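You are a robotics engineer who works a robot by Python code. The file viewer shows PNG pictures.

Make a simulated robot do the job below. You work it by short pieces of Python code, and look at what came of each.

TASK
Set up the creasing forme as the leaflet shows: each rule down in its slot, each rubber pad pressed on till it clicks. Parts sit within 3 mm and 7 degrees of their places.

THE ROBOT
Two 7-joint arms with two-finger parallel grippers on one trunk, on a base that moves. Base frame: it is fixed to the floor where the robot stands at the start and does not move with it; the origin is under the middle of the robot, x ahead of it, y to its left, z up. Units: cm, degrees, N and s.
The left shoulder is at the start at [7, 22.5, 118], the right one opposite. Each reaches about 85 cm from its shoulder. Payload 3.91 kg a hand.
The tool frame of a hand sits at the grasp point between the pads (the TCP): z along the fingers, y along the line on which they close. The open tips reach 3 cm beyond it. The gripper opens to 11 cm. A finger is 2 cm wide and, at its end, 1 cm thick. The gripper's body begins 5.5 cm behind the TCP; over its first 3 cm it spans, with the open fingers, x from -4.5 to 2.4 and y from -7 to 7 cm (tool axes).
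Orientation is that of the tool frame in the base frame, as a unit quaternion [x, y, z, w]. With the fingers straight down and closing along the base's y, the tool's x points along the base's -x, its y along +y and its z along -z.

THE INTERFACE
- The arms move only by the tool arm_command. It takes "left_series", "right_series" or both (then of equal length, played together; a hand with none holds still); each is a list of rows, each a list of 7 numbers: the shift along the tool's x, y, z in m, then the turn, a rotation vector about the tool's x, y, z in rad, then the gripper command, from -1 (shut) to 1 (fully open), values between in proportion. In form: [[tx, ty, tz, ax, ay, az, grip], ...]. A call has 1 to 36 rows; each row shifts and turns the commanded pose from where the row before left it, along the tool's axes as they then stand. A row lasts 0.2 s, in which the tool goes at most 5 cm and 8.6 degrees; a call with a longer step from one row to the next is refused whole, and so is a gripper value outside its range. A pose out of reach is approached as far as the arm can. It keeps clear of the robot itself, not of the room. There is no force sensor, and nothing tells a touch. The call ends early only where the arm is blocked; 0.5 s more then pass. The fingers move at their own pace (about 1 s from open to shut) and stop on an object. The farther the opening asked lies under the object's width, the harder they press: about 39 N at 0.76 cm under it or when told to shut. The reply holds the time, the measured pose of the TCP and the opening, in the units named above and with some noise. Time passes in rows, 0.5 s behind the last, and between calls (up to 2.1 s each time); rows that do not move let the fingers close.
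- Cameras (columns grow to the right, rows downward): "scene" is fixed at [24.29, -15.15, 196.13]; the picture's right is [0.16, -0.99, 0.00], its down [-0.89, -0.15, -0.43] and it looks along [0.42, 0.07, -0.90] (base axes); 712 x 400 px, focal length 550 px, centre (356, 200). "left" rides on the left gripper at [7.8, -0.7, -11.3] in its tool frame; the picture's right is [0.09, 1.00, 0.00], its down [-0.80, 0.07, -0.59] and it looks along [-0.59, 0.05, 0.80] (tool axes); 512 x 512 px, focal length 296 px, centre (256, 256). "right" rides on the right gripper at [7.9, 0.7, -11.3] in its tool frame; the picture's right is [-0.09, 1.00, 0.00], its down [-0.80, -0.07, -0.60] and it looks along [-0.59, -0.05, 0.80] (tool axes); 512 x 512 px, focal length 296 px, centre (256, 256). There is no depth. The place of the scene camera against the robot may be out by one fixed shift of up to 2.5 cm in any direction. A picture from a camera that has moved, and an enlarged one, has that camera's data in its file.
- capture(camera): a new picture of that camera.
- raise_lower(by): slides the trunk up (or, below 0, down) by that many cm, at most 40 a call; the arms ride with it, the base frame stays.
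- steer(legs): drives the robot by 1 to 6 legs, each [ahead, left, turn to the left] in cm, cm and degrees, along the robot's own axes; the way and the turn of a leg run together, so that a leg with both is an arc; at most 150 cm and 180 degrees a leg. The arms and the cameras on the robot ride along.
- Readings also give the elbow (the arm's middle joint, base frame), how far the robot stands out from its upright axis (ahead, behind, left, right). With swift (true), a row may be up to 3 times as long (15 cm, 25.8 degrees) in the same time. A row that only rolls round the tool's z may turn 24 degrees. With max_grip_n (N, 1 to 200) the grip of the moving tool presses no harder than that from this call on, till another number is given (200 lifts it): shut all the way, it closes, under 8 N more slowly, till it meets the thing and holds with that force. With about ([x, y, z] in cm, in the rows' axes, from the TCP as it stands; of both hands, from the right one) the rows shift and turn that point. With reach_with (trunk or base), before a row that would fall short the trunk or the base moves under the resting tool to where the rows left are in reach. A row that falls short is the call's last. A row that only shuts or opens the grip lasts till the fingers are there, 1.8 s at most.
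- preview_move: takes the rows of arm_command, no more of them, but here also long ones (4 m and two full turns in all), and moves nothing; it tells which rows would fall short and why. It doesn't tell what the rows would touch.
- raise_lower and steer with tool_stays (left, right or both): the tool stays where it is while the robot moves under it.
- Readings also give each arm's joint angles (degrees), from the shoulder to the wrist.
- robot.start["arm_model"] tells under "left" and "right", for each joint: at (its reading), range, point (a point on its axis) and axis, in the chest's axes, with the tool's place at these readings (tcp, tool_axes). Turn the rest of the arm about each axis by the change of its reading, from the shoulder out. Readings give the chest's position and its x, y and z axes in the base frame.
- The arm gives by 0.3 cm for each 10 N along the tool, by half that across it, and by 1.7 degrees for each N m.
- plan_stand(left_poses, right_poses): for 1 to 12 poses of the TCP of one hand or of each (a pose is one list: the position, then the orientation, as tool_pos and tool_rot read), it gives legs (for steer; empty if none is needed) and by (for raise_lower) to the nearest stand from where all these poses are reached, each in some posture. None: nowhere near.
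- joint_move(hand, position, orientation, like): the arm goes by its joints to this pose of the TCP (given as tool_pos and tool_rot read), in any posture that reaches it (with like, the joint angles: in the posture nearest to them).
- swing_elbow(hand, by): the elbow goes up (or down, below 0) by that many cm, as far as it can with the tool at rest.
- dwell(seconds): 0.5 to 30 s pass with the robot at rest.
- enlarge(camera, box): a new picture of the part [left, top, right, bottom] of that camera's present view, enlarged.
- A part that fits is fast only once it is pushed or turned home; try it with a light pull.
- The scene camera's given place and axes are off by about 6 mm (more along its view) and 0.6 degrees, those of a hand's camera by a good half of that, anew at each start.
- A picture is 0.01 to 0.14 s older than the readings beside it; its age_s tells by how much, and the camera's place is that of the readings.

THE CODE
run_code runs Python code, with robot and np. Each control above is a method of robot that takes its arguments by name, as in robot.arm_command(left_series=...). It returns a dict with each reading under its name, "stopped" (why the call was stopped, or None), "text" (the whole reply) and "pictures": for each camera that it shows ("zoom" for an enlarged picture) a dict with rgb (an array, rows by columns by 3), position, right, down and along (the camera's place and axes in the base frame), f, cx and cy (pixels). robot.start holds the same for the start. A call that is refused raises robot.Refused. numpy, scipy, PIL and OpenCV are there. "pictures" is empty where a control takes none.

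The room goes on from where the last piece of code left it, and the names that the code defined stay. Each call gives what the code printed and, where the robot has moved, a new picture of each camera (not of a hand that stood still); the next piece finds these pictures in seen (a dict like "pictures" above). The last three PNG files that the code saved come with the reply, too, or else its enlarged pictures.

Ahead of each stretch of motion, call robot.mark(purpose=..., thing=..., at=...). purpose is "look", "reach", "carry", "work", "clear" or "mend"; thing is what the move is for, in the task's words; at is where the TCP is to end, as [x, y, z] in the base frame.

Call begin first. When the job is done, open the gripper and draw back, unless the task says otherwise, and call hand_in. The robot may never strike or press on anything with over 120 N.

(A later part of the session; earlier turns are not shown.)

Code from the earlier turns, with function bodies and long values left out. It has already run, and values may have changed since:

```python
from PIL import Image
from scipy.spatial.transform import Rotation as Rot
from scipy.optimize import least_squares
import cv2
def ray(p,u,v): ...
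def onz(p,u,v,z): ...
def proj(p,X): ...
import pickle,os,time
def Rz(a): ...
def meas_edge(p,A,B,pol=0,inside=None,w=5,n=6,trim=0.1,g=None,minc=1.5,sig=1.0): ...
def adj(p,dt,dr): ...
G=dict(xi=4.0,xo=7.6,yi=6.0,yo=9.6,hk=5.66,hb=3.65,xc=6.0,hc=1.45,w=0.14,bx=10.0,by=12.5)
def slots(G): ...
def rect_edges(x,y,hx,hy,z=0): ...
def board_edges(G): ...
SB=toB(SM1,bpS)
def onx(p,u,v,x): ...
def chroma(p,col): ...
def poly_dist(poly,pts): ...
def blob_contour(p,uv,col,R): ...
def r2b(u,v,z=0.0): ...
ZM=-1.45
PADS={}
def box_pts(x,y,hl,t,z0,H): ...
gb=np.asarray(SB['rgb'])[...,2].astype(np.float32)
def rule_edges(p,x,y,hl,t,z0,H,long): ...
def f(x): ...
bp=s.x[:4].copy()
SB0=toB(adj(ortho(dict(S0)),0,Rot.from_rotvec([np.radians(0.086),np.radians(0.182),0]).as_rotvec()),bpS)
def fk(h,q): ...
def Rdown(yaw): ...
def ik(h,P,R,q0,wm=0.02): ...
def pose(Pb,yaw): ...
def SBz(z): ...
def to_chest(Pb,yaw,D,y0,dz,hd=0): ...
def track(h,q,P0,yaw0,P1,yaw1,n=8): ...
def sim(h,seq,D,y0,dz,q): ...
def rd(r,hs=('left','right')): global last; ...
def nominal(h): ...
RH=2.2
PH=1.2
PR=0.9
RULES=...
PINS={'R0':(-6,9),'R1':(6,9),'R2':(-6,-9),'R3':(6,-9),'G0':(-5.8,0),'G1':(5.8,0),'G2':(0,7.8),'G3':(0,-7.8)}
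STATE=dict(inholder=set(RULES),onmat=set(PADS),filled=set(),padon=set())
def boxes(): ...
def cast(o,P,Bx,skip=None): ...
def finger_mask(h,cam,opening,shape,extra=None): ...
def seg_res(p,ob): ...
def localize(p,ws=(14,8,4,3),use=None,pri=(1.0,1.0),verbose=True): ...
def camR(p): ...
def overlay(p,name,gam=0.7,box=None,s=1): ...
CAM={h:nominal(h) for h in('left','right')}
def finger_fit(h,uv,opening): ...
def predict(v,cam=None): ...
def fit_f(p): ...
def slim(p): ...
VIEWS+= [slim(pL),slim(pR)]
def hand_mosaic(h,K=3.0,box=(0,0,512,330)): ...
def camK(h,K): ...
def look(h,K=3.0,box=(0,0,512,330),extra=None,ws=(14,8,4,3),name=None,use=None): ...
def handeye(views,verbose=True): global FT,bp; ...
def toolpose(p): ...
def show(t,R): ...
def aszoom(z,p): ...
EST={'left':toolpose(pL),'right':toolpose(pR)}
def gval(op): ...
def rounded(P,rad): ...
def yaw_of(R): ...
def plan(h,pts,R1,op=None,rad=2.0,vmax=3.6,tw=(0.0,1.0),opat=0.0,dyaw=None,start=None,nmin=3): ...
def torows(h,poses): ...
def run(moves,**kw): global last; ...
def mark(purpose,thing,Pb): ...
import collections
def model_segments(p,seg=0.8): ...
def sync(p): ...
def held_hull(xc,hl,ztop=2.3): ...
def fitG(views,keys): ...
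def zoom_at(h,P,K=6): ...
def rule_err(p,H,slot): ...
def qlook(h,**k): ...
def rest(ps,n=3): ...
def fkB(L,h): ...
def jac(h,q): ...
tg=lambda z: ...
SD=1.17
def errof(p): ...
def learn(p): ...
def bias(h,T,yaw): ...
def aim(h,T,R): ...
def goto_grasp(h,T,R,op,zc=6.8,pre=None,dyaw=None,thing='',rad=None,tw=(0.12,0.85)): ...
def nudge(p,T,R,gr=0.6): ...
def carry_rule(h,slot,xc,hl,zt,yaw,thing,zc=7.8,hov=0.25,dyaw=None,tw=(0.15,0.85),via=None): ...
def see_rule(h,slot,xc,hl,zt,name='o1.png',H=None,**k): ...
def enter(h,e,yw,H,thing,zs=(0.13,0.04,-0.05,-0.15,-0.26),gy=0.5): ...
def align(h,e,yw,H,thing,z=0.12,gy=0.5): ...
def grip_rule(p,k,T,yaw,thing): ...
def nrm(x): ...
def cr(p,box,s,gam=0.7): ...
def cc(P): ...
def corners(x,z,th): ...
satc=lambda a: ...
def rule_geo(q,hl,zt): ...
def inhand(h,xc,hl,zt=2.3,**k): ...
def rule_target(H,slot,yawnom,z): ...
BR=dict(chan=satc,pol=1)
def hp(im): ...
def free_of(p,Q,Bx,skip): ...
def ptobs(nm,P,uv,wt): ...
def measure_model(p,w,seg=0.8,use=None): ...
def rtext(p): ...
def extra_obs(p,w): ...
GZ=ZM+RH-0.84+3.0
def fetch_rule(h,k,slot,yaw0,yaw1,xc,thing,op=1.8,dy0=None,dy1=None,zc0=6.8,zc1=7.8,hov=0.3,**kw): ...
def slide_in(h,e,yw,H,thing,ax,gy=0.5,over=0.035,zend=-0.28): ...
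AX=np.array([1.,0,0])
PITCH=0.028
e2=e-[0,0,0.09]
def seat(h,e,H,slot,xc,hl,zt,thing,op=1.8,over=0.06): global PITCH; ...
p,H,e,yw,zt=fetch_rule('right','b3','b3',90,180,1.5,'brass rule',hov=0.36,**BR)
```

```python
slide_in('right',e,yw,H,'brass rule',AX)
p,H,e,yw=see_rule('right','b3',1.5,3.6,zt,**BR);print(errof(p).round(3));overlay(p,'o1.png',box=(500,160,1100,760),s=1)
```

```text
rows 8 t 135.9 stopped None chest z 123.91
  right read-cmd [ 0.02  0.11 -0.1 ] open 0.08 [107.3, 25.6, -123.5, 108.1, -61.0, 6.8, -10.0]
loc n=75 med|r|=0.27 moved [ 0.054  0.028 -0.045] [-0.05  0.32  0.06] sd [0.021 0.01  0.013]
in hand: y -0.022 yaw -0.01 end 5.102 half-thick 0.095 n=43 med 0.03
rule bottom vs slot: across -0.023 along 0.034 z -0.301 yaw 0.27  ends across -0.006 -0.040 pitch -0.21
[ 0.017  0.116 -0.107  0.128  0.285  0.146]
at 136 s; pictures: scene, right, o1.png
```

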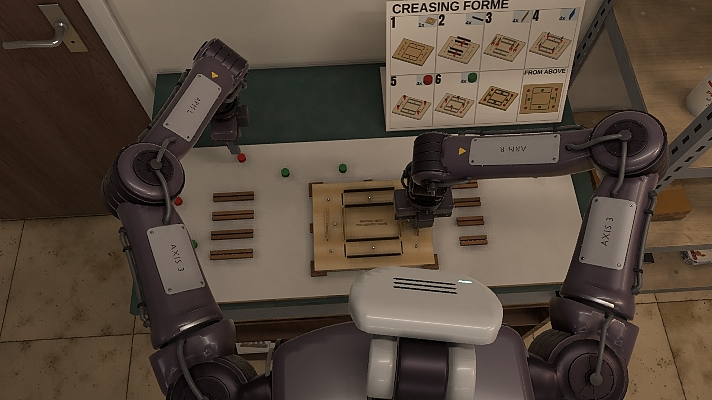

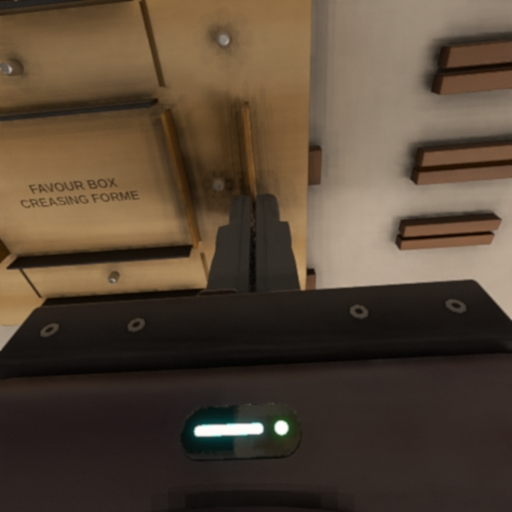

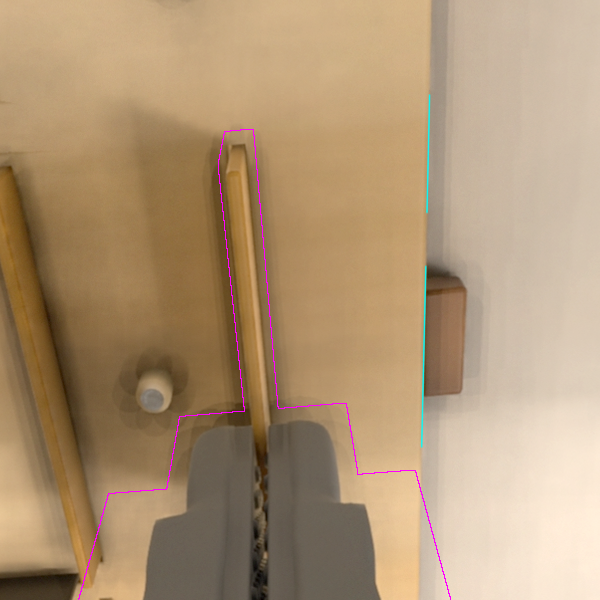

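```python
seat('right',e,H,'b3',1.5,3.6,zt,'brass rule')
Pl=onz(SB0,386,131,ZM-.5);o_,d_=ray(SB0,385,2);print('leaflet left edge',Pl.round(1),(o_+d_*(Pl[1]-o_[1])/d_[1]).round(1))
Pr=onz(SB0,558,124,ZM-.5);o_,d_=ray(SB0,578,0);print('leaflet right edge',Pr.round(1),(o_+d_*(Pr[1]-o_[1])/d_[1]).round(1))
def reach_rule(h,k,yaw0,xc,thing,op=1.8,dy0=None,zc0=6.8):
    R=Rdown(yaw0);T=np.array([RULES[k][0],RULES[k][1],GZ])-R[:,0]*xc
    ps=goto_grasp(h,T,R,op,dyaw=dy0,zc=zc0)
    pv=robot.preview_move(**{h+'_series':torows(h,ps)})['text'];assert 'every row' in pv,pv
    mark('reach',thing,T);r=run({h:rest(ps,1)});assert not r['stopped']
    p=look(h,name='o1.png');print(show(*toolpose(p)),'want',T);learn(p)
    return p,T
p,T=reach_rule('right','c0',90,0,'blue rule')
```

```text
rows 4 t 136.9 stopped None chest z 124.04
  right read-cmd [ 0.08  0.06 -0.05] open 0.08 [106.2, 25.6, -124.0, 107.6, -60.2, 5.9, -10.4]
loc n=67 med|r|=0.37 moved [-0.01  -0.004 -0.011] [0.14 0.26 0.02] sd [0.026 0.011 0.019]
rule bottom vs slot: across -0.041 along 0.026 z -1.151 yaw 0.23  ends across -0.026 -0.055 pitch -0.15
rows 1 t 138.3 stopped None chest z 123.95
  right read-cmd [ 0.08 -0.11 -0.26] open 1.77 [106.0, 25.5, -124.1, 107.5, -60.3, 5.7, -10.4]
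leaflet left edge [24.1 -5.2 -2. ] [40.5 -5.2 22.3]
leaflet right edge [ 23.5 -46.3  -2. ] [ 39.6 -46.3  21.3]
rows 26 t 143.6 stopped None chest z 123.96
  right read-cmd [ 0.1  -0.01 -0.14] open 1.79 [96.0, 26.6, -118.6, 65.0, -68.0, 15.5, 40.6]
loc n=64 med|r|=0.36 moved [-0.057  0.036 -0.087] [-0.   -0.08 -0.05] sd [0.025 0.045 0.022]
[ 15.093 -21.521   2.822] yaw 89.97 tilt(z-axis xy) [0.09 0.16] want [ 15.035 -21.512   2.91 ]
lag [ 0.063  0.027 -0.225 -0.019 -0.289 -0.044]
at 144 s; pictures: scene, right, o1.png
```

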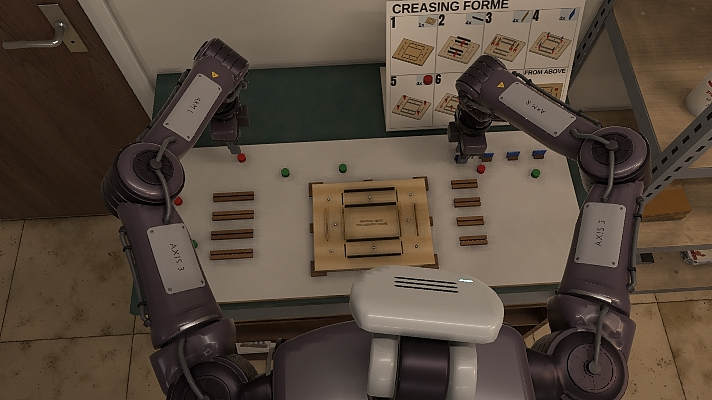

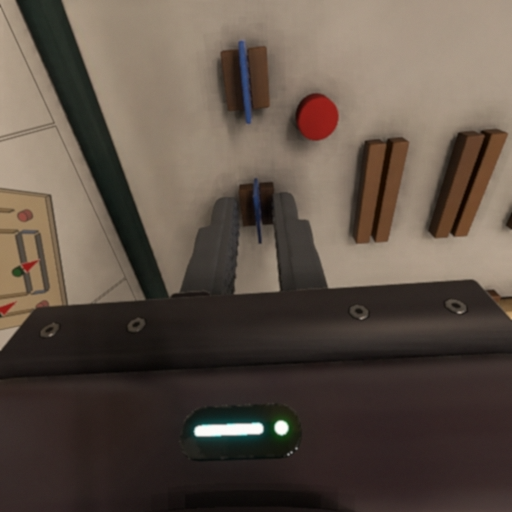

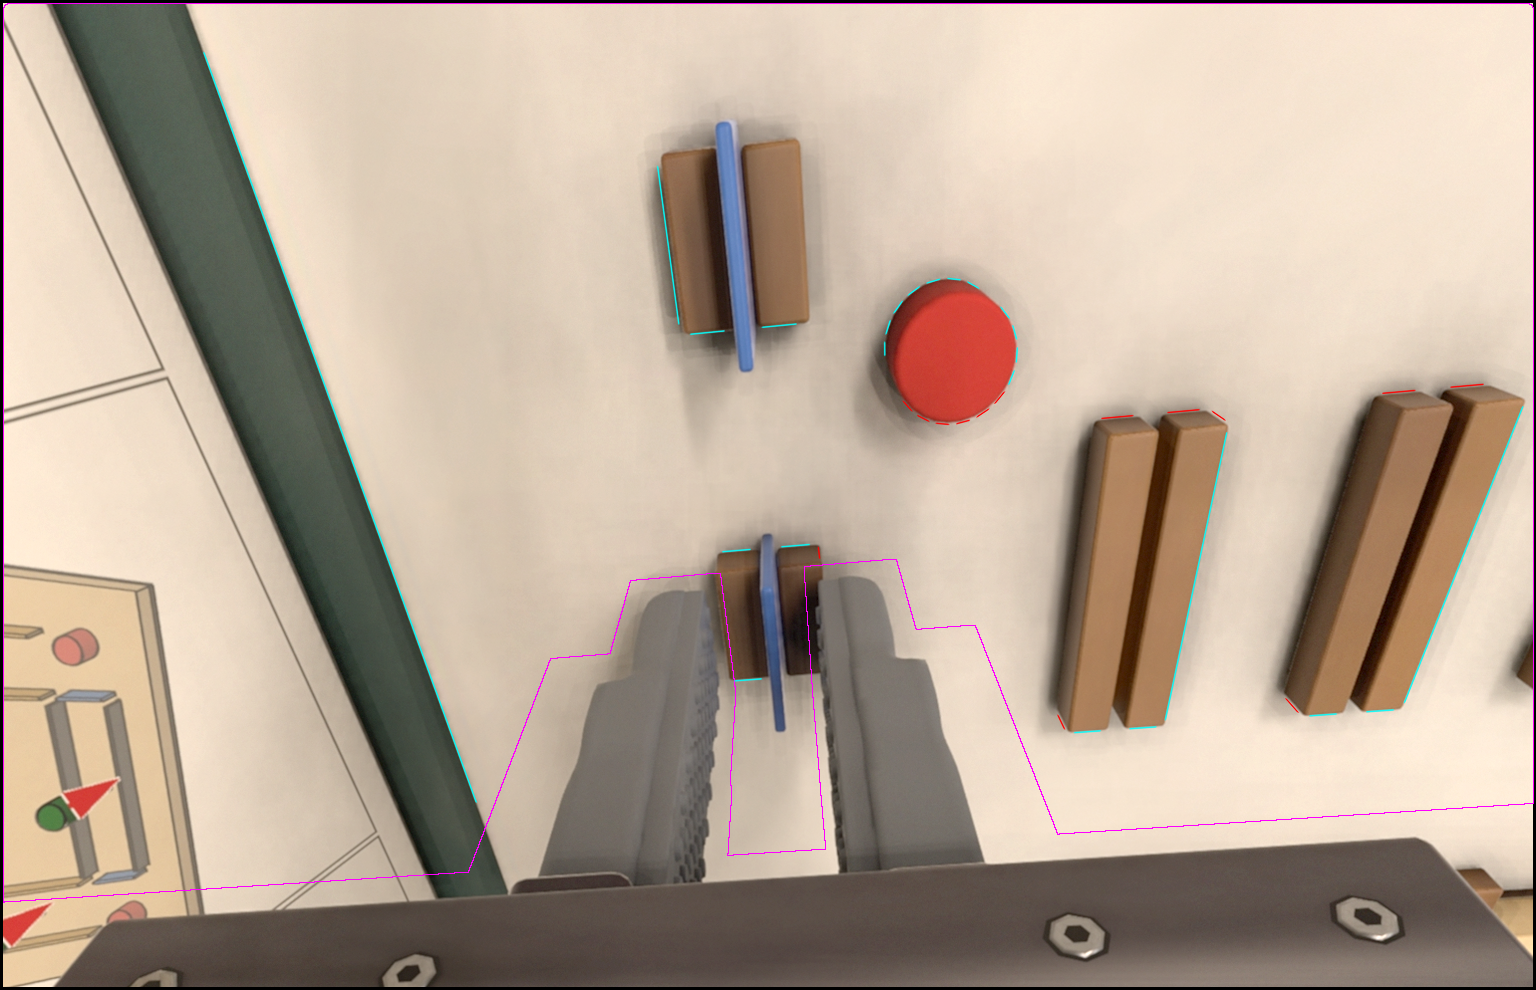

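```python
bluec=lambda a:100*a[...,2]/(a[...,0]+a[...,2]+10)
YH={'left':0.0,'right':-0.02}
def blue_open(p):
    """where the standing blue rule is between the open fingers (tool frame)"""
    h=p['h'];t,R=toolpose(p);zt=t[2]-(ZM+RH);z=zoom_at(h,[0,0,zt]);g=bluec(z['rgb'].astype(np.float32));ys=[]
    for s in(-1,1):
        m=meas_edge(z,[-0.9,s*.1,zt],[0.6,s*.1,zt],1,np.array([0,-s,0.]),w=22,n=4,trim=0,g=g,minc=.5)
        ys.append(np.median([onz(z,*a[0],zt)[1] for a in m]))
    y=np.mean(ys);m=meas_edge(z,[-1.4,y-.04,zt],[-1.4,y+.04,zt],1,np.array([1.,0,0]),w=25,n=1,trim=0,g=g,minc=.5)
    x=onz(z,*m[0][0],zt)[0]+1.375;print('blue rule at tool x %.3f y %.3f width %.3f'%(x,y,ys[1]-ys[0]),'-> forme frame',(t+R@[x,y,zt]).round(3))
    return t+R@[x,y-YH[h],zt]
P=blue_open(p);T=np.r_[P[:2],GZ]
zt,q=grip_rule(p,'c0',T,90,'blue rule');print(zt)
za=zoom_at('right',[1.4,0,zt+1]);Image.fromarray(np.hstack([cr(za,(176,126,336,386),4),np.dstack([cv2.resize(nrm(bluec(za['rgb'].astype(np.float32))[126:386,176:336]),None,fx=4,fy=4)]*3)])).save('c1.png')
print(((proj(za,[[1.4,-.12,zt],[1.4,.08,zt],[1.4,-.12,zt+2.2],[1.4,.08,zt+2.2]])-[176,126])*4).round(0))
```

```text
blue rule at tool x -0.024 y 0.099 width 0.192 -> forme frame [ 14.997 -21.491   0.75 ]
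rows 2 t 144.5 stopped None chest z 123.96
  right read-cmd [-0.04  0.1  -0.23] open 0.1 [96.2, 26.9, -118.4, 65.7, -68.2, 15.4, 40.9]
loc n=65 med|r|=0.37 moved [-0.    -0.017  0.051] [-0.17 -0.16 -0.14] sd [0.025 0.05  0.024]
gripped at [ 14.922 -21.467   2.939] yaw 89.88 tilt(z-axis xy) [0.02 0.01]
2.1893074609363943
[[259. 741.]
 [359. 732.]
 [271. 321.]
 [360. 314.]]
at 145 s; pictures: scene, right, c1.png
```

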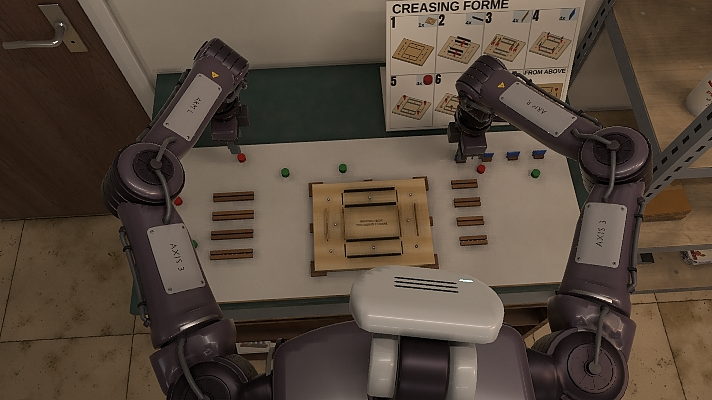

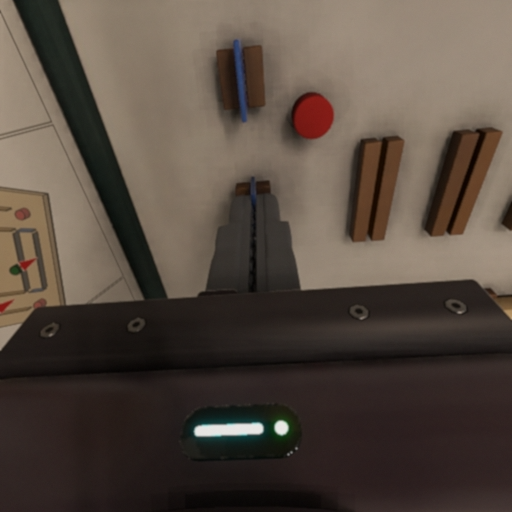

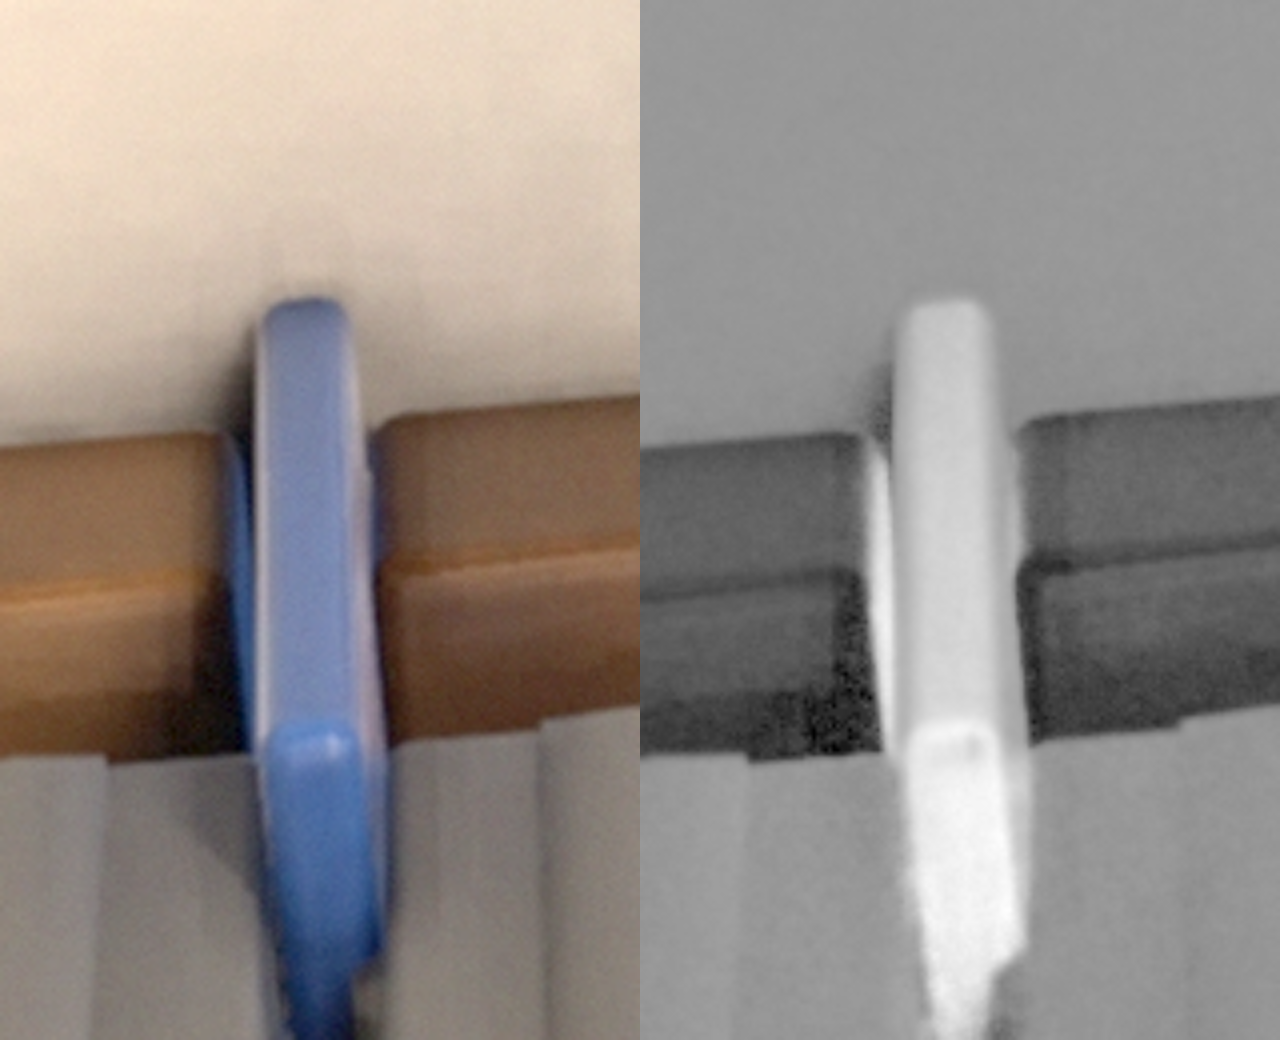

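```python
def blue_inhand(h,zt,name='c1.png'):
    z=zoom_at(h,[1.4,0,zt+1]);g=bluec(z['rgb'].astype(np.float32));x,y=1.4,YH[h];ry=0;pts=[]
    for w in(14,5):
        pts=[]
        m=meas_edge(z,[x,y-.04,zt+RH-.03],[x,y+.04,zt+RH-.03],1,np.array([0,0,-1.]),w=w*2,n=1,trim=0,g=g,minc=.3);x=onz(z,*m[0][0],zt+RH-.03)[0];pts.append(m[0][0])
        L=[]
        for s in(-1,1):
            m=meas_edge(z,[x,y+s*.085,zt+0.3],[x,y+s*.085,zt+RH-.2],1,np.array([0,-s,0.]),w=w,n=6,trim=0,g=g,minc=.3);pts+=[a[0] for a in m]
            Q=np.array([onx(z,*a[0],x) for a in m]);L.append(np.polyfit(Q[:,2]-(zt+RH),Q[:,1],1))
        ry,y=np.mean(L,0);wd=L[1][1]-L[0][1]
    m=meas_edge(z,[x,y-.04,zt+.05],[x,y+.04,zt+.05],1,np.array([0,0,-1.]),w=10,n=1,trim=0,g=g,minc=.2)
    xt=onz(z,*m[0][0],zt+.05)[0] if m else np.nan;pts+=[a[0] for a in m]
    print('blue in hand: foot end x %.3f top end x %.3f y %.3f roll %.2f width %.3f'%(x,xt,y,np.degrees(ry),wd))
    a=cr(z,(176,126,336,386),3)
    for uv in pts: cv2.circle(a,tuple(((uv-[176,126])*3).astype(int)),2,(255,0,0),-1)
    Image.fromarray(a).save(name)
    return dict(c=np.array([x-1.39,y,zt+RH]),d=np.array([1.,0,0]),n=np.array([0,1.,0]),hl=1.4,q=[y,0,x])
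def see_blue(slot,zt,H=None):
    H=H or blue_inhand('right',zt);p=look('right',extra=held_hull(0,1.4,zt));e,yw,ax=rule_err(p,H,slot);overlay(p,'o1.png',s=0.7);return p,H,e,yw
H0=blue_inhand('right',zt)
carry_rule('right','c0',0.03,1.4,zt,180,'blue rule',hov=0.33)
p,H,e,yw=see_blue('c0',zt);learn(p);
```

```text
blue in hand: foot end x 1.449 top end x 1.411 y -0.042 roll -0.38 width 0.214
rows 30 t 151.3 stopped None chest z 124.01
  right read-cmd [ 0.09  0.08 -0.22] open 0.09 [103.3, -6.4, -122.6, 71.5, -61.2, 22.7, -9.2]
blue in hand: foot end x 1.469 top end x 1.410 y -0.001 roll 0.88 width 0.232
loc n=55 med|r|=0.66 moved [-0.046 -0.068 -0.018] [0.13 0.24 0.04] sd [0.037 0.03  0.02 ]
rule bottom vs slot: across 0.085 along 0.057 z 0.273 yaw -0.34  ends across 0.077 0.093 pitch -0.26
lag [-0.002  0.03  -0.211  0.027  0.274 -0.358]
at 151 s; pictures: scene, right, c1.png, o1.png
```

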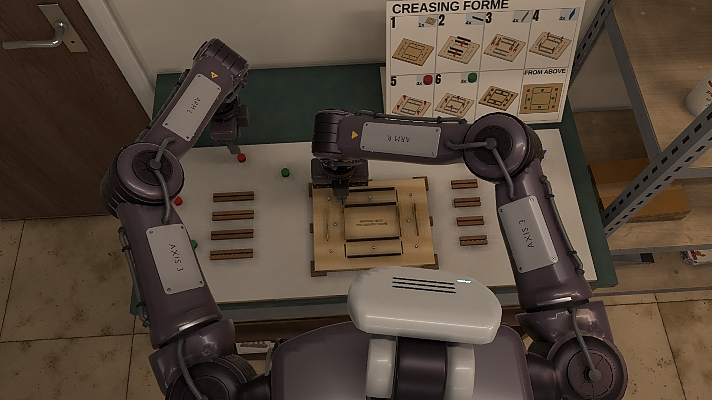

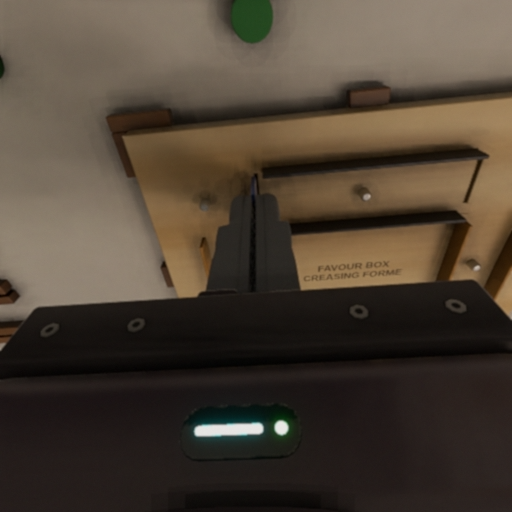

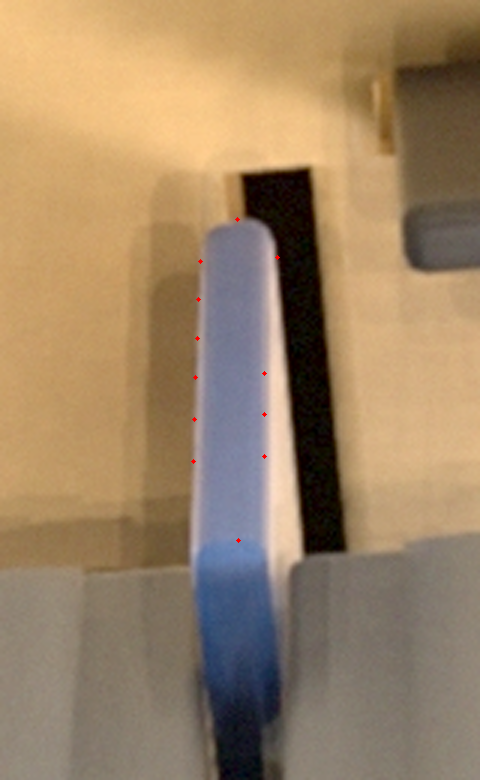

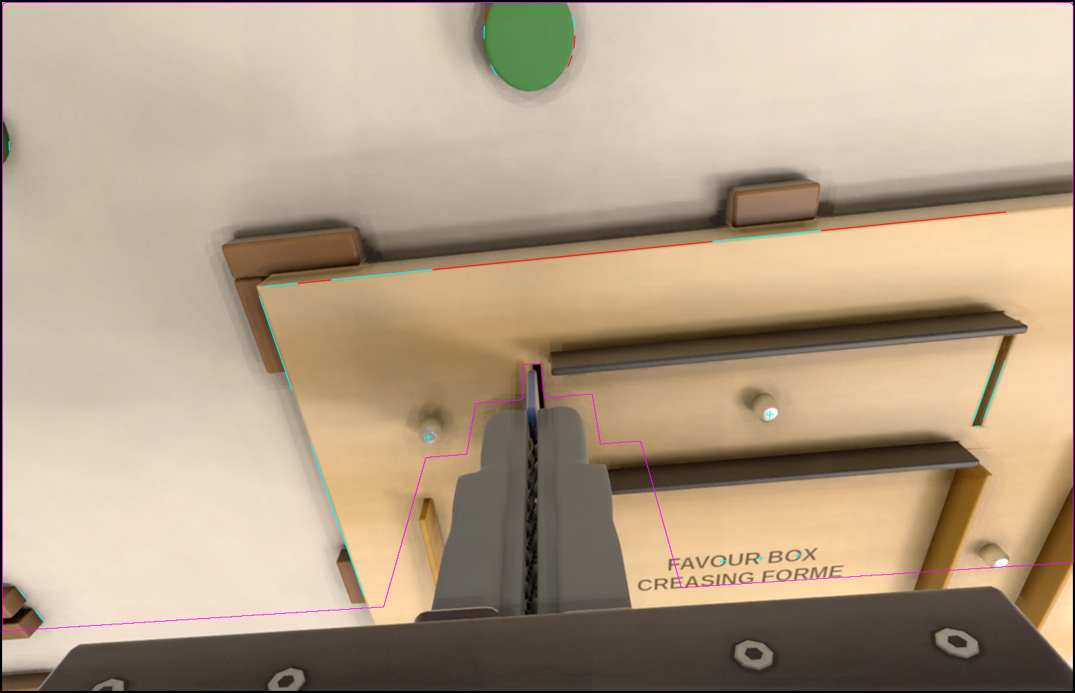

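```python
def blue_inhand(h,zt,name='c1.png'):
    z=zoom_at(h,[1.4,0,zt+1]);a=z['rgb'].astype(np.float32);g=bluec(a);x,y=1.4,YH[h];pts=[]
    for w in(20,6):
        m=meas_edge(z,[x,y-.04,zt+RH-.03],[x,y+.04,zt+RH-.03],1,np.array([0,0,-1.]),w=w,n=1,trim=0,g=a[...,2],minc=.3) or meas_edge(z,[x,y-.04,zt+RH-.03],[x,y+.04,zt+RH-.03],1,np.array([0,0,-1.]),w=w,n=1,trim=0,g=g,minc=.3)
        x=onz(z,*m[0][0],zt+RH-.03)[0]
    pts.append(m[0][0]);gb=a[...,2]-a[...,0];L=[]
    for s in(-1,1):
        m=meas_edge(z,[x,y+s*.08,zt+0.3],[x,y+s*.08,zt+RH-.2],1,np.array([0,-s,0.]),w=8,n=6,trim=0,g=gb,minc=.3);pts+=[q[0] for q in m]
        L.append(np.median([onx(z,*q[0],x)[1] for q in m[2:]]))
    y=np.mean(L)
    m=meas_edge(z,[x,y-.04,zt+.05],[x,y+.04,zt+.05],1,np.array([0,0,-1.]),w=14,n=1,trim=0,g=g,minc=.2)
    xt=onz(z,*m[0][0],zt+.05)[0] if m else np.nan;pts+=[q[0] for q in m]
    print('blue in hand: foot end x %.3f top end x %.3f y %.3f width %.3f'%(x,xt,y,L[1]-L[0]))
    return dict(c=np.array([x-1.4,y,zt+RH]),d=np.array([1.,0,0]),n=np.array([0,1.,0]),hl=1.4,z=z,pts=pts)
def slot_end(p,H,slot,name='c1.png'):
    """seen minus modelled place of the slot's end corner next to the rule's foot"""
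    z=aszoom(H['z'],p);s=slots(G)[slot];xe=s[0]+s[2];g=z['rgb'][...,1].astype(np.float32);d=np.zeros(3);pts=list(H['pts'])
    m=meas_edge(z,[xe,s[1]-.08,0],[xe,s[1]+.02,0],-1,np.array([-1.,0,0]),w=9,n=1,trim=0,g=g,minc=1.5)
    if m: d[0]=onz(z,*m[0][0],0)[0]-xe;pts.append(m[0][0])
    m2=meas_edge(z,[xe-0.02,s[1]-G['w'],0],[xe-.1,s[1]-G['w'],0],-1,np.array([0,1.,0]),w=7,n=1,trim=0,g=g,minc=1.5)
    if m2: d[1]=onz(z,*m2[0][0],0)[1]-(s[1]-G['w']);pts.append(m2[0][0])
    a=cr(z,(176,126,336,386),3)
    for uv in pts: cv2.circle(a,tuple(((uv-[176,126])*3).astype(int)),2,(255,0,0),-1)
    for uv in proj(z,[[xe,s[1]-G['w'],0],[xe,s[1]+G['w'],0]]): cv2.circle(a,tuple(((uv-[176,126])*3).astype(int)),2,(0,255,0),-1)
    Image.fromarray(a).save(name);print('slot end seen-model',d.round(3),bool(m),bool(m2));return d
H=blue_inhand('right',zt);e,yw,ax=rule_err(p,H,'c0');d=slot_end(p,H,'c0')
r=seg_res(p,p['ob']);dd=collections.defaultdict(list)
for x_,rr in zip(p['ob'],r): dd[x_[0]].append(round(float(rr),1))
print(dict(dd))
```

```text
blue in hand: foot end x 1.468 top end x 1.410 y -0.017 width 0.186
rule bottom vs slot: across 0.100 along 0.046 z 0.273 yaw -0.34  ends across 0.092 0.108 pitch -0.26
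slot end seen-model [ 0.019 -0.009  0.   ] True True
{'c2.0': [0.2], 'c2.2': [0.2, 0.2], 'c2.3': [0.2, 0.1], 'B.1': [-2.9, -2.8, -2.8, -2.6, -2.7, 0.7, 0.9, 0.4, -2.1, -2.0, -2.2, -1.9, -1.7, -1.8, -1.4, -1.5, -0.5, -0.1, 1.1, 1.3, 1.1], 'B.3': [0.1, 0.1, 0.0, -0.4, -0.0, -0.2, -0.5, 1.2, 0.6, 0.6], 'hk1': [-1.1, -1.0], 'pg2': [2.1, 0.3, -1.0, -2.0, -1.5, -1.2], 'pg1': [0.7], 'text': [-0.4, 0.3, -0.3, 0.3, -0.2, 0.4], 'pinR1': [0.7, 0.8], 'pinG1': [0.2, 0.5]}
at 151 s; pictures: c1.png
```

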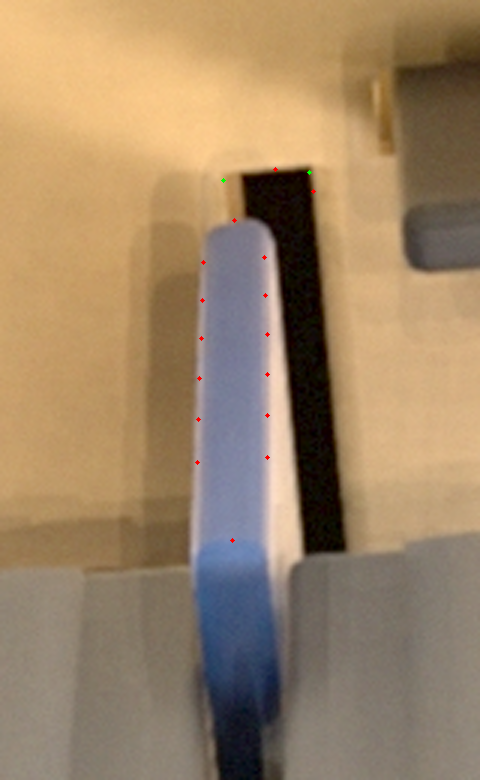

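```python
def see_blue(slot,zt,H=None):
    H=H or blue_inhand('right',zt);p=look('right',extra=held_hull(0,1.4,zt));e,yw,ax=rule_err(p,H,slot);overlay(p,'o1.png',s=0.7);return p,H,e,yw
e=e-d-[0.01,0,0]
slide_in('right',e,yw,H,'blue rule',AX)
p,H,e,yw=see_blue('c0',zt);print(errof(p).round(3));slot_end(p,H,'c0');os.remove('o1.png')
```

```text
rows 8 t 153.1 stopped None chest z 124.01
  right read-cmd [-0.04 -0.04 -0.1 ] open 0.09 [102.9, -6.3, -122.9, 71.7, -60.8, 22.3, -9.7]
blue in hand: foot end x 1.467 top end x 1.409 y -0.016 width 0.183
loc n=54 med|r|=1.01 moved [ 0.085  0.057 -0.07 ] [ 0.09  0.39 -0.08] sd [0.044 0.034 0.03 ]
rule bottom vs slot: across -0.034 along -0.014 z -0.190 yaw 0.24  ends across -0.028 -0.040 pitch -0.53
[-0.025  0.042 -0.12  -0.003  0.538  0.048]
slot end seen-model [ 0.03  -0.014  0.   ] True True
at 153 s; pictures: scene, right, c1.png
```

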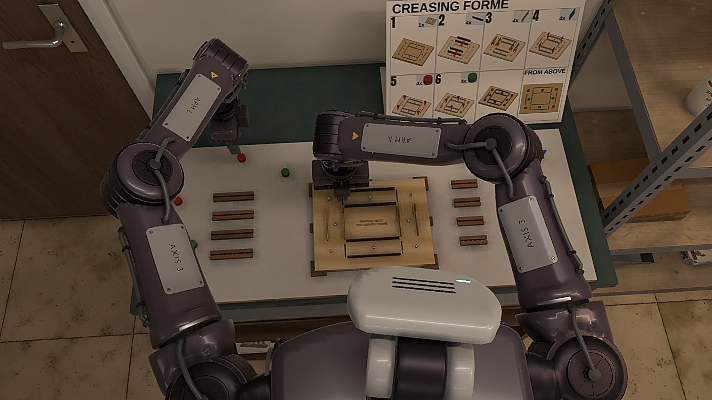

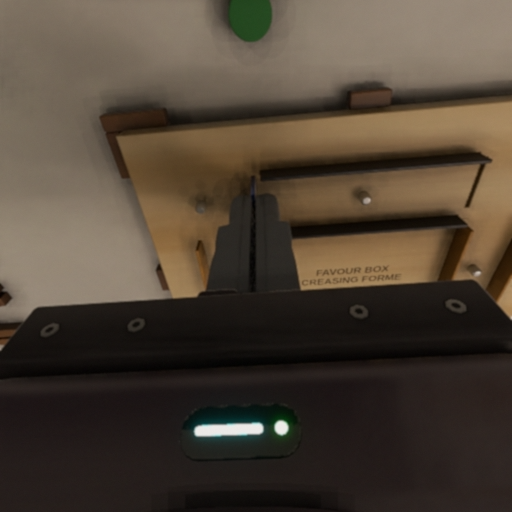

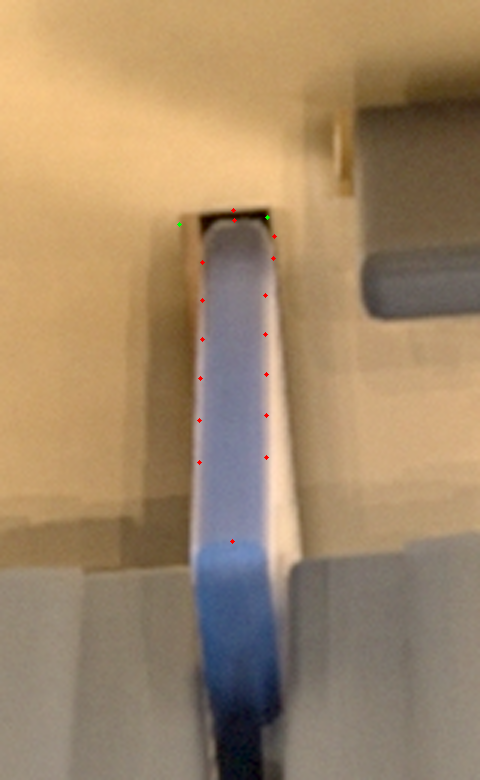

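```python
_ms2=model_segments
def model_segments(p,seg=0.8):
    S,Bx=_ms2(p,seg);o=p['position']
    return [s for s in S if not(s[0][:2]=='B.' and (o-s[1])@s[3]<0 and abs((o-s[1])@s[3])/o[2]<0.45)],Bx
def seat_blue(e,H,slot,zt,over=0.06):
    assert e[2]<-0.14
    tc,Rc=EST['right'];T=tc+[-0.4*e[0],-0.4*e[1],-SD-over-e[2]]
    mark('work','blue rule',T);run({'right':plan('right',[T],Rc,nmin=4)})
    p,_,e,yw=see_blue(slot,zt,H)
    assert e[2]<-SD+0.14,'not down'
    STATE['filled'].add(slot);mark('clear','blue rule',T);run({'right':[(T,Rc,1.8)]})
def fetch_blue(k,slot,yaw0):
    p,T=reach_rule('right',k,yaw0,0,'blue rule');assert np.linalg.norm(toolpose(p)[0]-T)<0.45
    P=blue_open(p);T=np.r_[P[:2],GZ];assert np.linalg.norm(P[:2]-RULES[k][:2])<0.2
    t=toolpose(p)[0];T[:2]=t[:2]+0.75*(T[:2]-t[:2])
    zt,q=grip_rule(p,k,T,yaw0,'blue rule');H0=blue_inhand('right',zt)
    carry_rule('right',slot,H0['c'][0],1.4,zt,180,'blue rule',hov=0.33)
    p,H,e,yw=see_blue(slot,zt);learn(p);d=slot_end(p,H,slot)
    return p,H,e,yw,zt,d
seat_blue(e,H,'c0',zt)
for k in('c0','c1','c2','c3'): RULES[k]=(15.0,RULES[k][1]+0.012,RULES[k][2])
p,H,e,yw,zt,d=fetch_blue('c1','c1',90)
```

```text
rows 4 t 154.0 stopped None chest z 124.01
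  right read-cmd [-0.12 -0.03 -0.05] open 0.1 [101.7, -6.4, -123.4, 71.1, -60.1, 21.6, -9.8]
loc n=20 med|r|=0.22 moved [-0.086 -0.789  0.141] [2.48 0.24 0.05] sd [0.092 0.045 0.048]
rule bottom vs slot: across -0.229 along -0.215 z -0.951 yaw 0.25  ends across -0.223 -0.235 pitch -0.25
Traceback (most recent call last):
  File "code73", line 20, in <module>
    seat_blue(e,H,'c0',zt)
    ~~~~~~~~~^^^^^^^^^^^^^
  File "code73", line 10, in seat_blue
    assert e[2]<-SD+0.14,'not down'
           ^^^^^^^^^^^^^
AssertionError: not down
at 154 s; pictures: scene, right, o1.png
```

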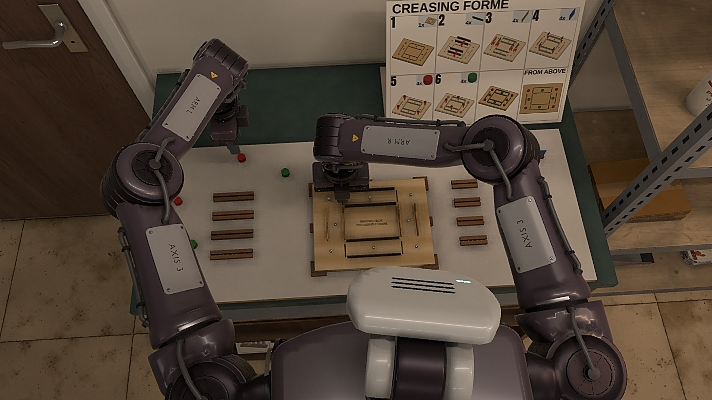

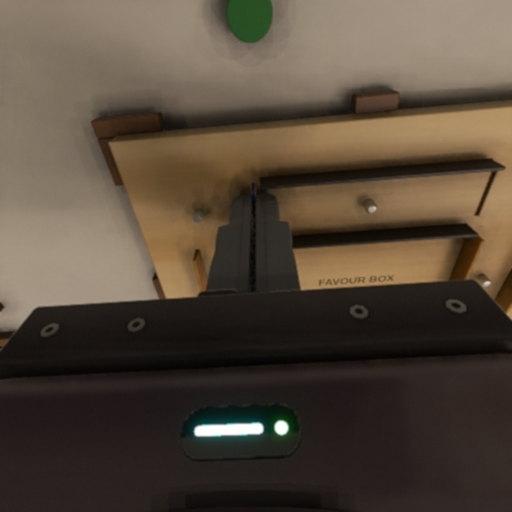

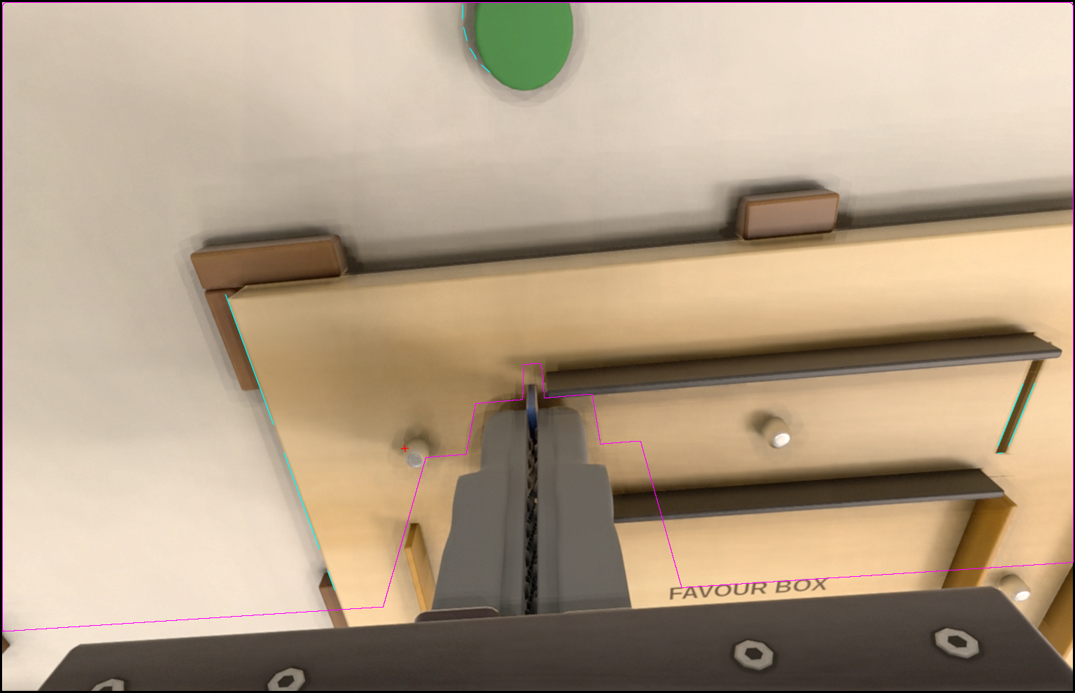

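```python
VIEWS.pop()
# cleat geometry from the first scene mosaic
o=[]
for nm,A,B,ins,zz in [('front mid foot',[-10.8,-.8,ZM],[-10.8,.8,ZM],[1,0,0],ZM),('far mid top',[10.8,-.8,-.6],[10.8,.8,-.6],[-1,0,0],-.6),('front mid R top',[-10.7,-1,-.6],[-10.2,-1,-.6],[0,1,0],-.6),('front mid L foot',[-10.7,1,ZM],[-10.3,1,ZM],[0,-1,0],ZM),
   ('left mid top',[-.8,13.3,-.6],[.8,13.3,-.6],[0,-1,0],-.6),('right mid top',[-.8,-13.3,-.6],[.8,-13.3,-.6],[0,1,0],-.6),('right mid foot',[-1,-13.2,ZM],[-1,-12.9,ZM],[1,0,0],ZM),('right mid far top',[1,-13.2,-.6],[1,-12.8,-.6],[-1,0,0],-.6),
   ('corner FL foot',[-10.8,10.3,ZM],[-10.8,13,ZM],[1,0,0],ZM),('corner far top',[10.8,10.3,-.6],[10.8,13,-.6],[-1,0,0],-.6),('corner R end foot',[-10.7,-10,ZM],[-10.3,-10,ZM],[0,-1,0],ZM),('corner far side foot',[7.5,-13.2,ZM],[7.5,-12.9,ZM],[1,0,0],ZM),('corner near side top',[-7.5,-13.2,-.6],[-7.5,-12.8,-.6],[-1,0,0],-.6)]:
    m=meas_edge(SB,A,B,-1,np.array(ins,float),w=5,n=2,trim=0,g=gb);print(nm,[onz(SB,*a[0],zz)[:2].round(3).tolist() for a in m])
```

```text
front mid foot [[-10.842, -0.399], [-10.842, 0.401]]
far mid top [[10.786, -0.4], [10.784, 0.4]]
front mid R top [[-10.575, -0.99], [-10.325, -0.998]]
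front mid L foot [[-10.6, 1.004], [-10.4, 0.997]]
left mid top [[-0.399, 13.358], [0.401, 13.358]]
right mid top [[-0.399, -13.325], [0.401, -13.324]]
right mid foot [[-0.978, -13.126], [-0.978, -12.976]]
right mid far top [[0.934, -13.096], [0.936, -12.896]]
corner FL foot [[-10.844, 10.974], [-10.844, 12.324]]
corner far top [[10.785, 10.975], [10.784, 12.325]]
corner R end foot [[-10.596, -10.068], [-10.396, -10.062]]
corner far side foot [[7.593, -13.131], [7.595, -12.981]]
corner near side top [[-7.619, -13.092], [-7.619, -12.892]]
at 154 s; pictures: none, as the robot has not moved
```

```python
RULES={**{'k%d'%i:(x,30.,5.6) for i,x in enumerate([-5,-.5,4,8.5])},**{'b%d'%i:(x,-21.5,3.6) for i,x in enumerate([-5,-.5,4,8.5])},**{'c%d'%i:(15.,y,1.4) for i,y in enumerate([-21.5,-27.5,-33.5,-39.5])}}
def boxes():
    Bx=[('board',np.array([0,0,ZM/2]),np.array([10,12.5,-ZM/2]))];zc=ZM+.4
    for sx in(-1,1):
        for sy in(-1,1):
            Bx.append(('hC',np.array([sx*10.45,sy*11.7,zc]),np.array([.4,1.65,.4])));Bx.append(('hC',np.array([sx*8.8,sy*12.95,zc]),np.array([1.25,.4,.4])))
        Bx.append(('hC',np.array([sx*10.45,0,zc]),np.array([.4,1.,.4])));Bx.append(('hC',np.array([0,sx*12.95,zc]),np.array([1.,.4,.4])))
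    for k,(x,y,hl) in RULES.items():
        for s in(-1,1): Bx.append(('h'+k,np.array([x+s*0.55,y,zc]),np.array([0.4,hl*.8,0.4])))
        if k in STATE['inholder']: Bx.append(('r'+k,np.array([x,y,ZM+RH/2]),np.array([0.1,hl,RH/2])))
    for k in sorted(STATE['onmat']): Bx.append(('p'+k,np.r_[PADS[k],ZM+PH/2],np.array([PR,PR,PH/2])))
    for k,v in PINS.items(): Bx.append(('pin',np.r_[v,0.6 if k in STATE['padon'] else 0.36],np.array([PR,PR,.6] if k in STATE['padon'] else [.32,.32,.36])))
    for k,s in slots(G).items():
        if k in STATE['filled']: Bx.append(('in'+k,np.array([s[0],s[1],0.53]),np.array([s[2]+.03,s[3]+.03,0.53])))
    return Bx
def model_segments(p,seg=0.8):
    o=p['position'];Bx=boxes();S=[];names=[b[0] for b in Bx]
    def add(name,A,B,ins,pol,ch,matbg,trim,skip=None,wt=1.0):
        L=np.linalg.norm(B-A);u=(B-A)/L;n=max(1,int((L-2*trim)/seg));ts=np.linspace(trim,L-trim,n+1)
        for a,b in zip(ts[:-1],ts[1:]): S.append((name,A+u*a,A+u*b,ins,pol,ch,matbg,skip,wt))
    for (k,j),(A,B,ins,pol) in board_edges(G).items():
        sl=-((o-A)@ins)/o[2];L=np.linalg.norm(A-B)
        if k=='B':
            if -0.02<sl<0.45: continue
            add('B.%d'%j,A,B,ins,0,2,False,0.2,[0],0.4)
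        elif k in STATE['filled']:
            if L>1 and sl>0.15 and k[0]!='b': add('f%s'%k,A,B,ins,-1,0,False,0.3,[0,names.index('in'+k)],0.5)
        else: add('%s.%d'%(k,j),A,B,ins,-1,1,False,0.07 if L<1 else 0.2,[0],1.0)
    for j,(A,B,ins) in enumerate(rect_edges(3.445,0,18.455,45.94,ZM)):
        if j!=2: add('mat%d'%j,A,B,ins,1,0,False,2,None,0.25)
    for bi,(nm,c,h) in enumerate(Bx):
        if nm[0]=='h' or nm[0]=='r':
            for ax in range(3):
                a1,a2=[a for a in range(3) if a!=ax]
                if h[ax]<0.3: continue
                for s1 in(-1,1):
                    for s2 in(-1,1):
                        m=c.copy();m[a1]+=s1*h[a1];m[a2]+=s2*h[a2];v=(o-m)/np.linalg.norm(o-m);c1,c2=v[a1]*s1,v[a2]*s2
                        if (c1>0)==(c2>0) or max(c1,c2)<0.2: continue
                        n=np.zeros(3);n[a1]=s1*abs(c2);n[a2]=s2*abs(c1);n/=np.linalg.norm(n);m=m-n*0.055*(np.abs(n).sum()-1)
                        e=np.zeros(3);e[ax]=h[ax];add(nm,m-e,m+e,-n,-1,0 if nm[:2]=='rc' else 2,True,0.15,None,0.6 if nm[0]=='h' else 0.3)
        if nm[0]=='p' and nm!='pin':
            for a in np.radians(np.arange(0,360,20)):
                n=np.array([np.cos(a),np.sin(a),0]);t=np.array([-n[1],n[0],0]);m=c+n*PR;vis=(o-m)@n/np.linalg.norm(o-m)
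                if -0.03<vis<0.15: continue
                m[2]=ZM if vis>0 else ZM+PH;m=m-n*0.01
                S.append((nm,m-t*0.1,m+t*0.1,-n,-1,2,True,bi,0.4))
    return S,Bx
def _mm(p,w,seg=0.8,use=None):
    S,Bx=model_segments(p,seg);o=p['position'];out=[]
    ch=p.setdefault('_ch',[np.ascontiguousarray(p['rgb'][...,i]).astype(np.float32) for i in range(3)])
    for nm,A,B,ins,pol,c,matbg,skip,wt in S:
        if use is not None and not use(nm): continue
        M=(A+B)/2;dep=(M-o)@p['along']
        if dep<3: continue
        uv=proj(p,M)
        if not(0<uv[0]<p['rgb'].shape[1] and 0<uv[1]<p['rgb'].shape[0]): continue
        v=(M-o)/np.linalg.norm(M-o);nn=np.cross(v,B-A);nl=np.linalg.norm(nn)
        if nl<1e-3: continue
        nn/=nl
        if nn@ins<0: nn=-nn
        px=dep/p['f']
        if matbg:
            Q=np.array([q-nn*px*d for q in(A,M,B) for d in(3,w+4)])
            if np.isfinite(cast(o,Q,Bx,skip)[0]).any(): continue
        else:
            Q=np.array([q+nn*px*d for q in(A,M,B) for d in(-w-2,0,w+2)]);t,_=cast(o,Q,Bx,skip)
            if (t<(np.inf if nm[:3]=='mat' else 0.999)).any(): continue
        m=meas_edge(p,A,B,pol,nn,w=w,n=1,trim=0,g=ch[c],minc=1.2,sig=1.2)
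        if m: out.append((nm,A,B,m[0][0],wt))
    return out
def predict(v,cam=None):
    cam=cam or CAM[v['h']];Rw=Rot.from_matrix(np.array([Rot.from_quat(v['quat']).as_matrix(),v['R2']])).mean().as_matrix()
    R=Rz(-bp[3])@Rw;t=Rz(-bp[3])@((v['tool']+v['tool2'])/2-bp[:3]);q=dict(v)
    q['position']=t+R@cam['position'];q['f']=cam['f']*v['K']/3
    for k in('right','down','along'): q[k]=R@cam[k]
    return q
def localize(p,ws=(14,8,4,3),use=None,pri=(0.1,0.18),verbose=True):
    p0=dict(p);t0=toolpose(p0)[0]
    for w in ws:
        ob=measure_model(p,w,use=use);wt=np.array([x[4] for x in ob]);fs=max(0.5,w/4)
        def f(x):
            q=adj(p,x[:3],x[3:]);dr=Rot.from_matrix(camR(q)@camR(p0).T).as_rotvec();r=seg_res(q,ob)*wt;r=np.sign(r)*fs*np.sqrt(np.log1p((r/fs)**2))
            return np.r_[r,(toolpose(q)[0]-t0)/pri[0]*fs,np.degrees(dr)/pri[1]*fs]
        s=least_squares(f,np.zeros(6),x_scale=[1,1,1,.03,.03,.03],diff_step=None);p=adj(p,s.x[:3],s.x[3:])
    p['ob']=ob;r=seg_res(p,ob);p['cov']=np.linalg.inv(s.jac.T@s.jac)*0.25
    if verbose: print('loc n=%d med|r|=%.2f moved'%(len(ob),np.median(np.abs(r))),(toolpose(p)[0]-t0).round(3),np.degrees(Rot.from_matrix(camR(p)@camR(p0).T).as_rotvec()).round(2),'sd',np.sqrt(np.diag(p['cov']))[:3].round(3))
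    return p
def resid(p):
    dd=collections.defaultdict(list)
    for x_,rr in zip(p['ob'],seg_res(p,p['ob'])): dd[x_[0]].append(round(float(rr),1))
    print(dict(dd))
p,_,e,yw=see_blue('c0',zt,H);resid(p);print(errof(p).round(3))
```

```text
loc n=41 med|r|=0.53 moved [-0.147  0.036  0.05 ] [ 0.1   0.02 -0.05] sd [0.024 0.025 0.015]
rule bottom vs slot: across -0.030 along -0.225 z -1.115 yaw 0.15  ends across -0.026 -0.033 pitch -0.08
{'fk2': [2.1, 1.9, 1.1, 1.5, -1.0], 'fk3': [-0.1, 0.1, -0.3, 0.0, -0.1, 0.1, -0.0, 0.1, -1.0, -1.7, 0.3, 0.7, -0.1], 'c2.2': [0.1, 0.1], 'c2.3': [0.1, 0.1], 'B.3': [-0.3, -0.2, -0.5, -0.4, -0.6, -1.0, 2.6, -0.9, -0.5, -0.6, -0.7], 'hC': [0.7, 0.7, 0.5, 0.3], 'pg2': [-0.8, -0.8], 'pinG1': [-0.9, -10.3]}
[-0.275  0.029 -0.005  0.048  0.091 -0.039]
at 154 s; pictures: o1.png
```

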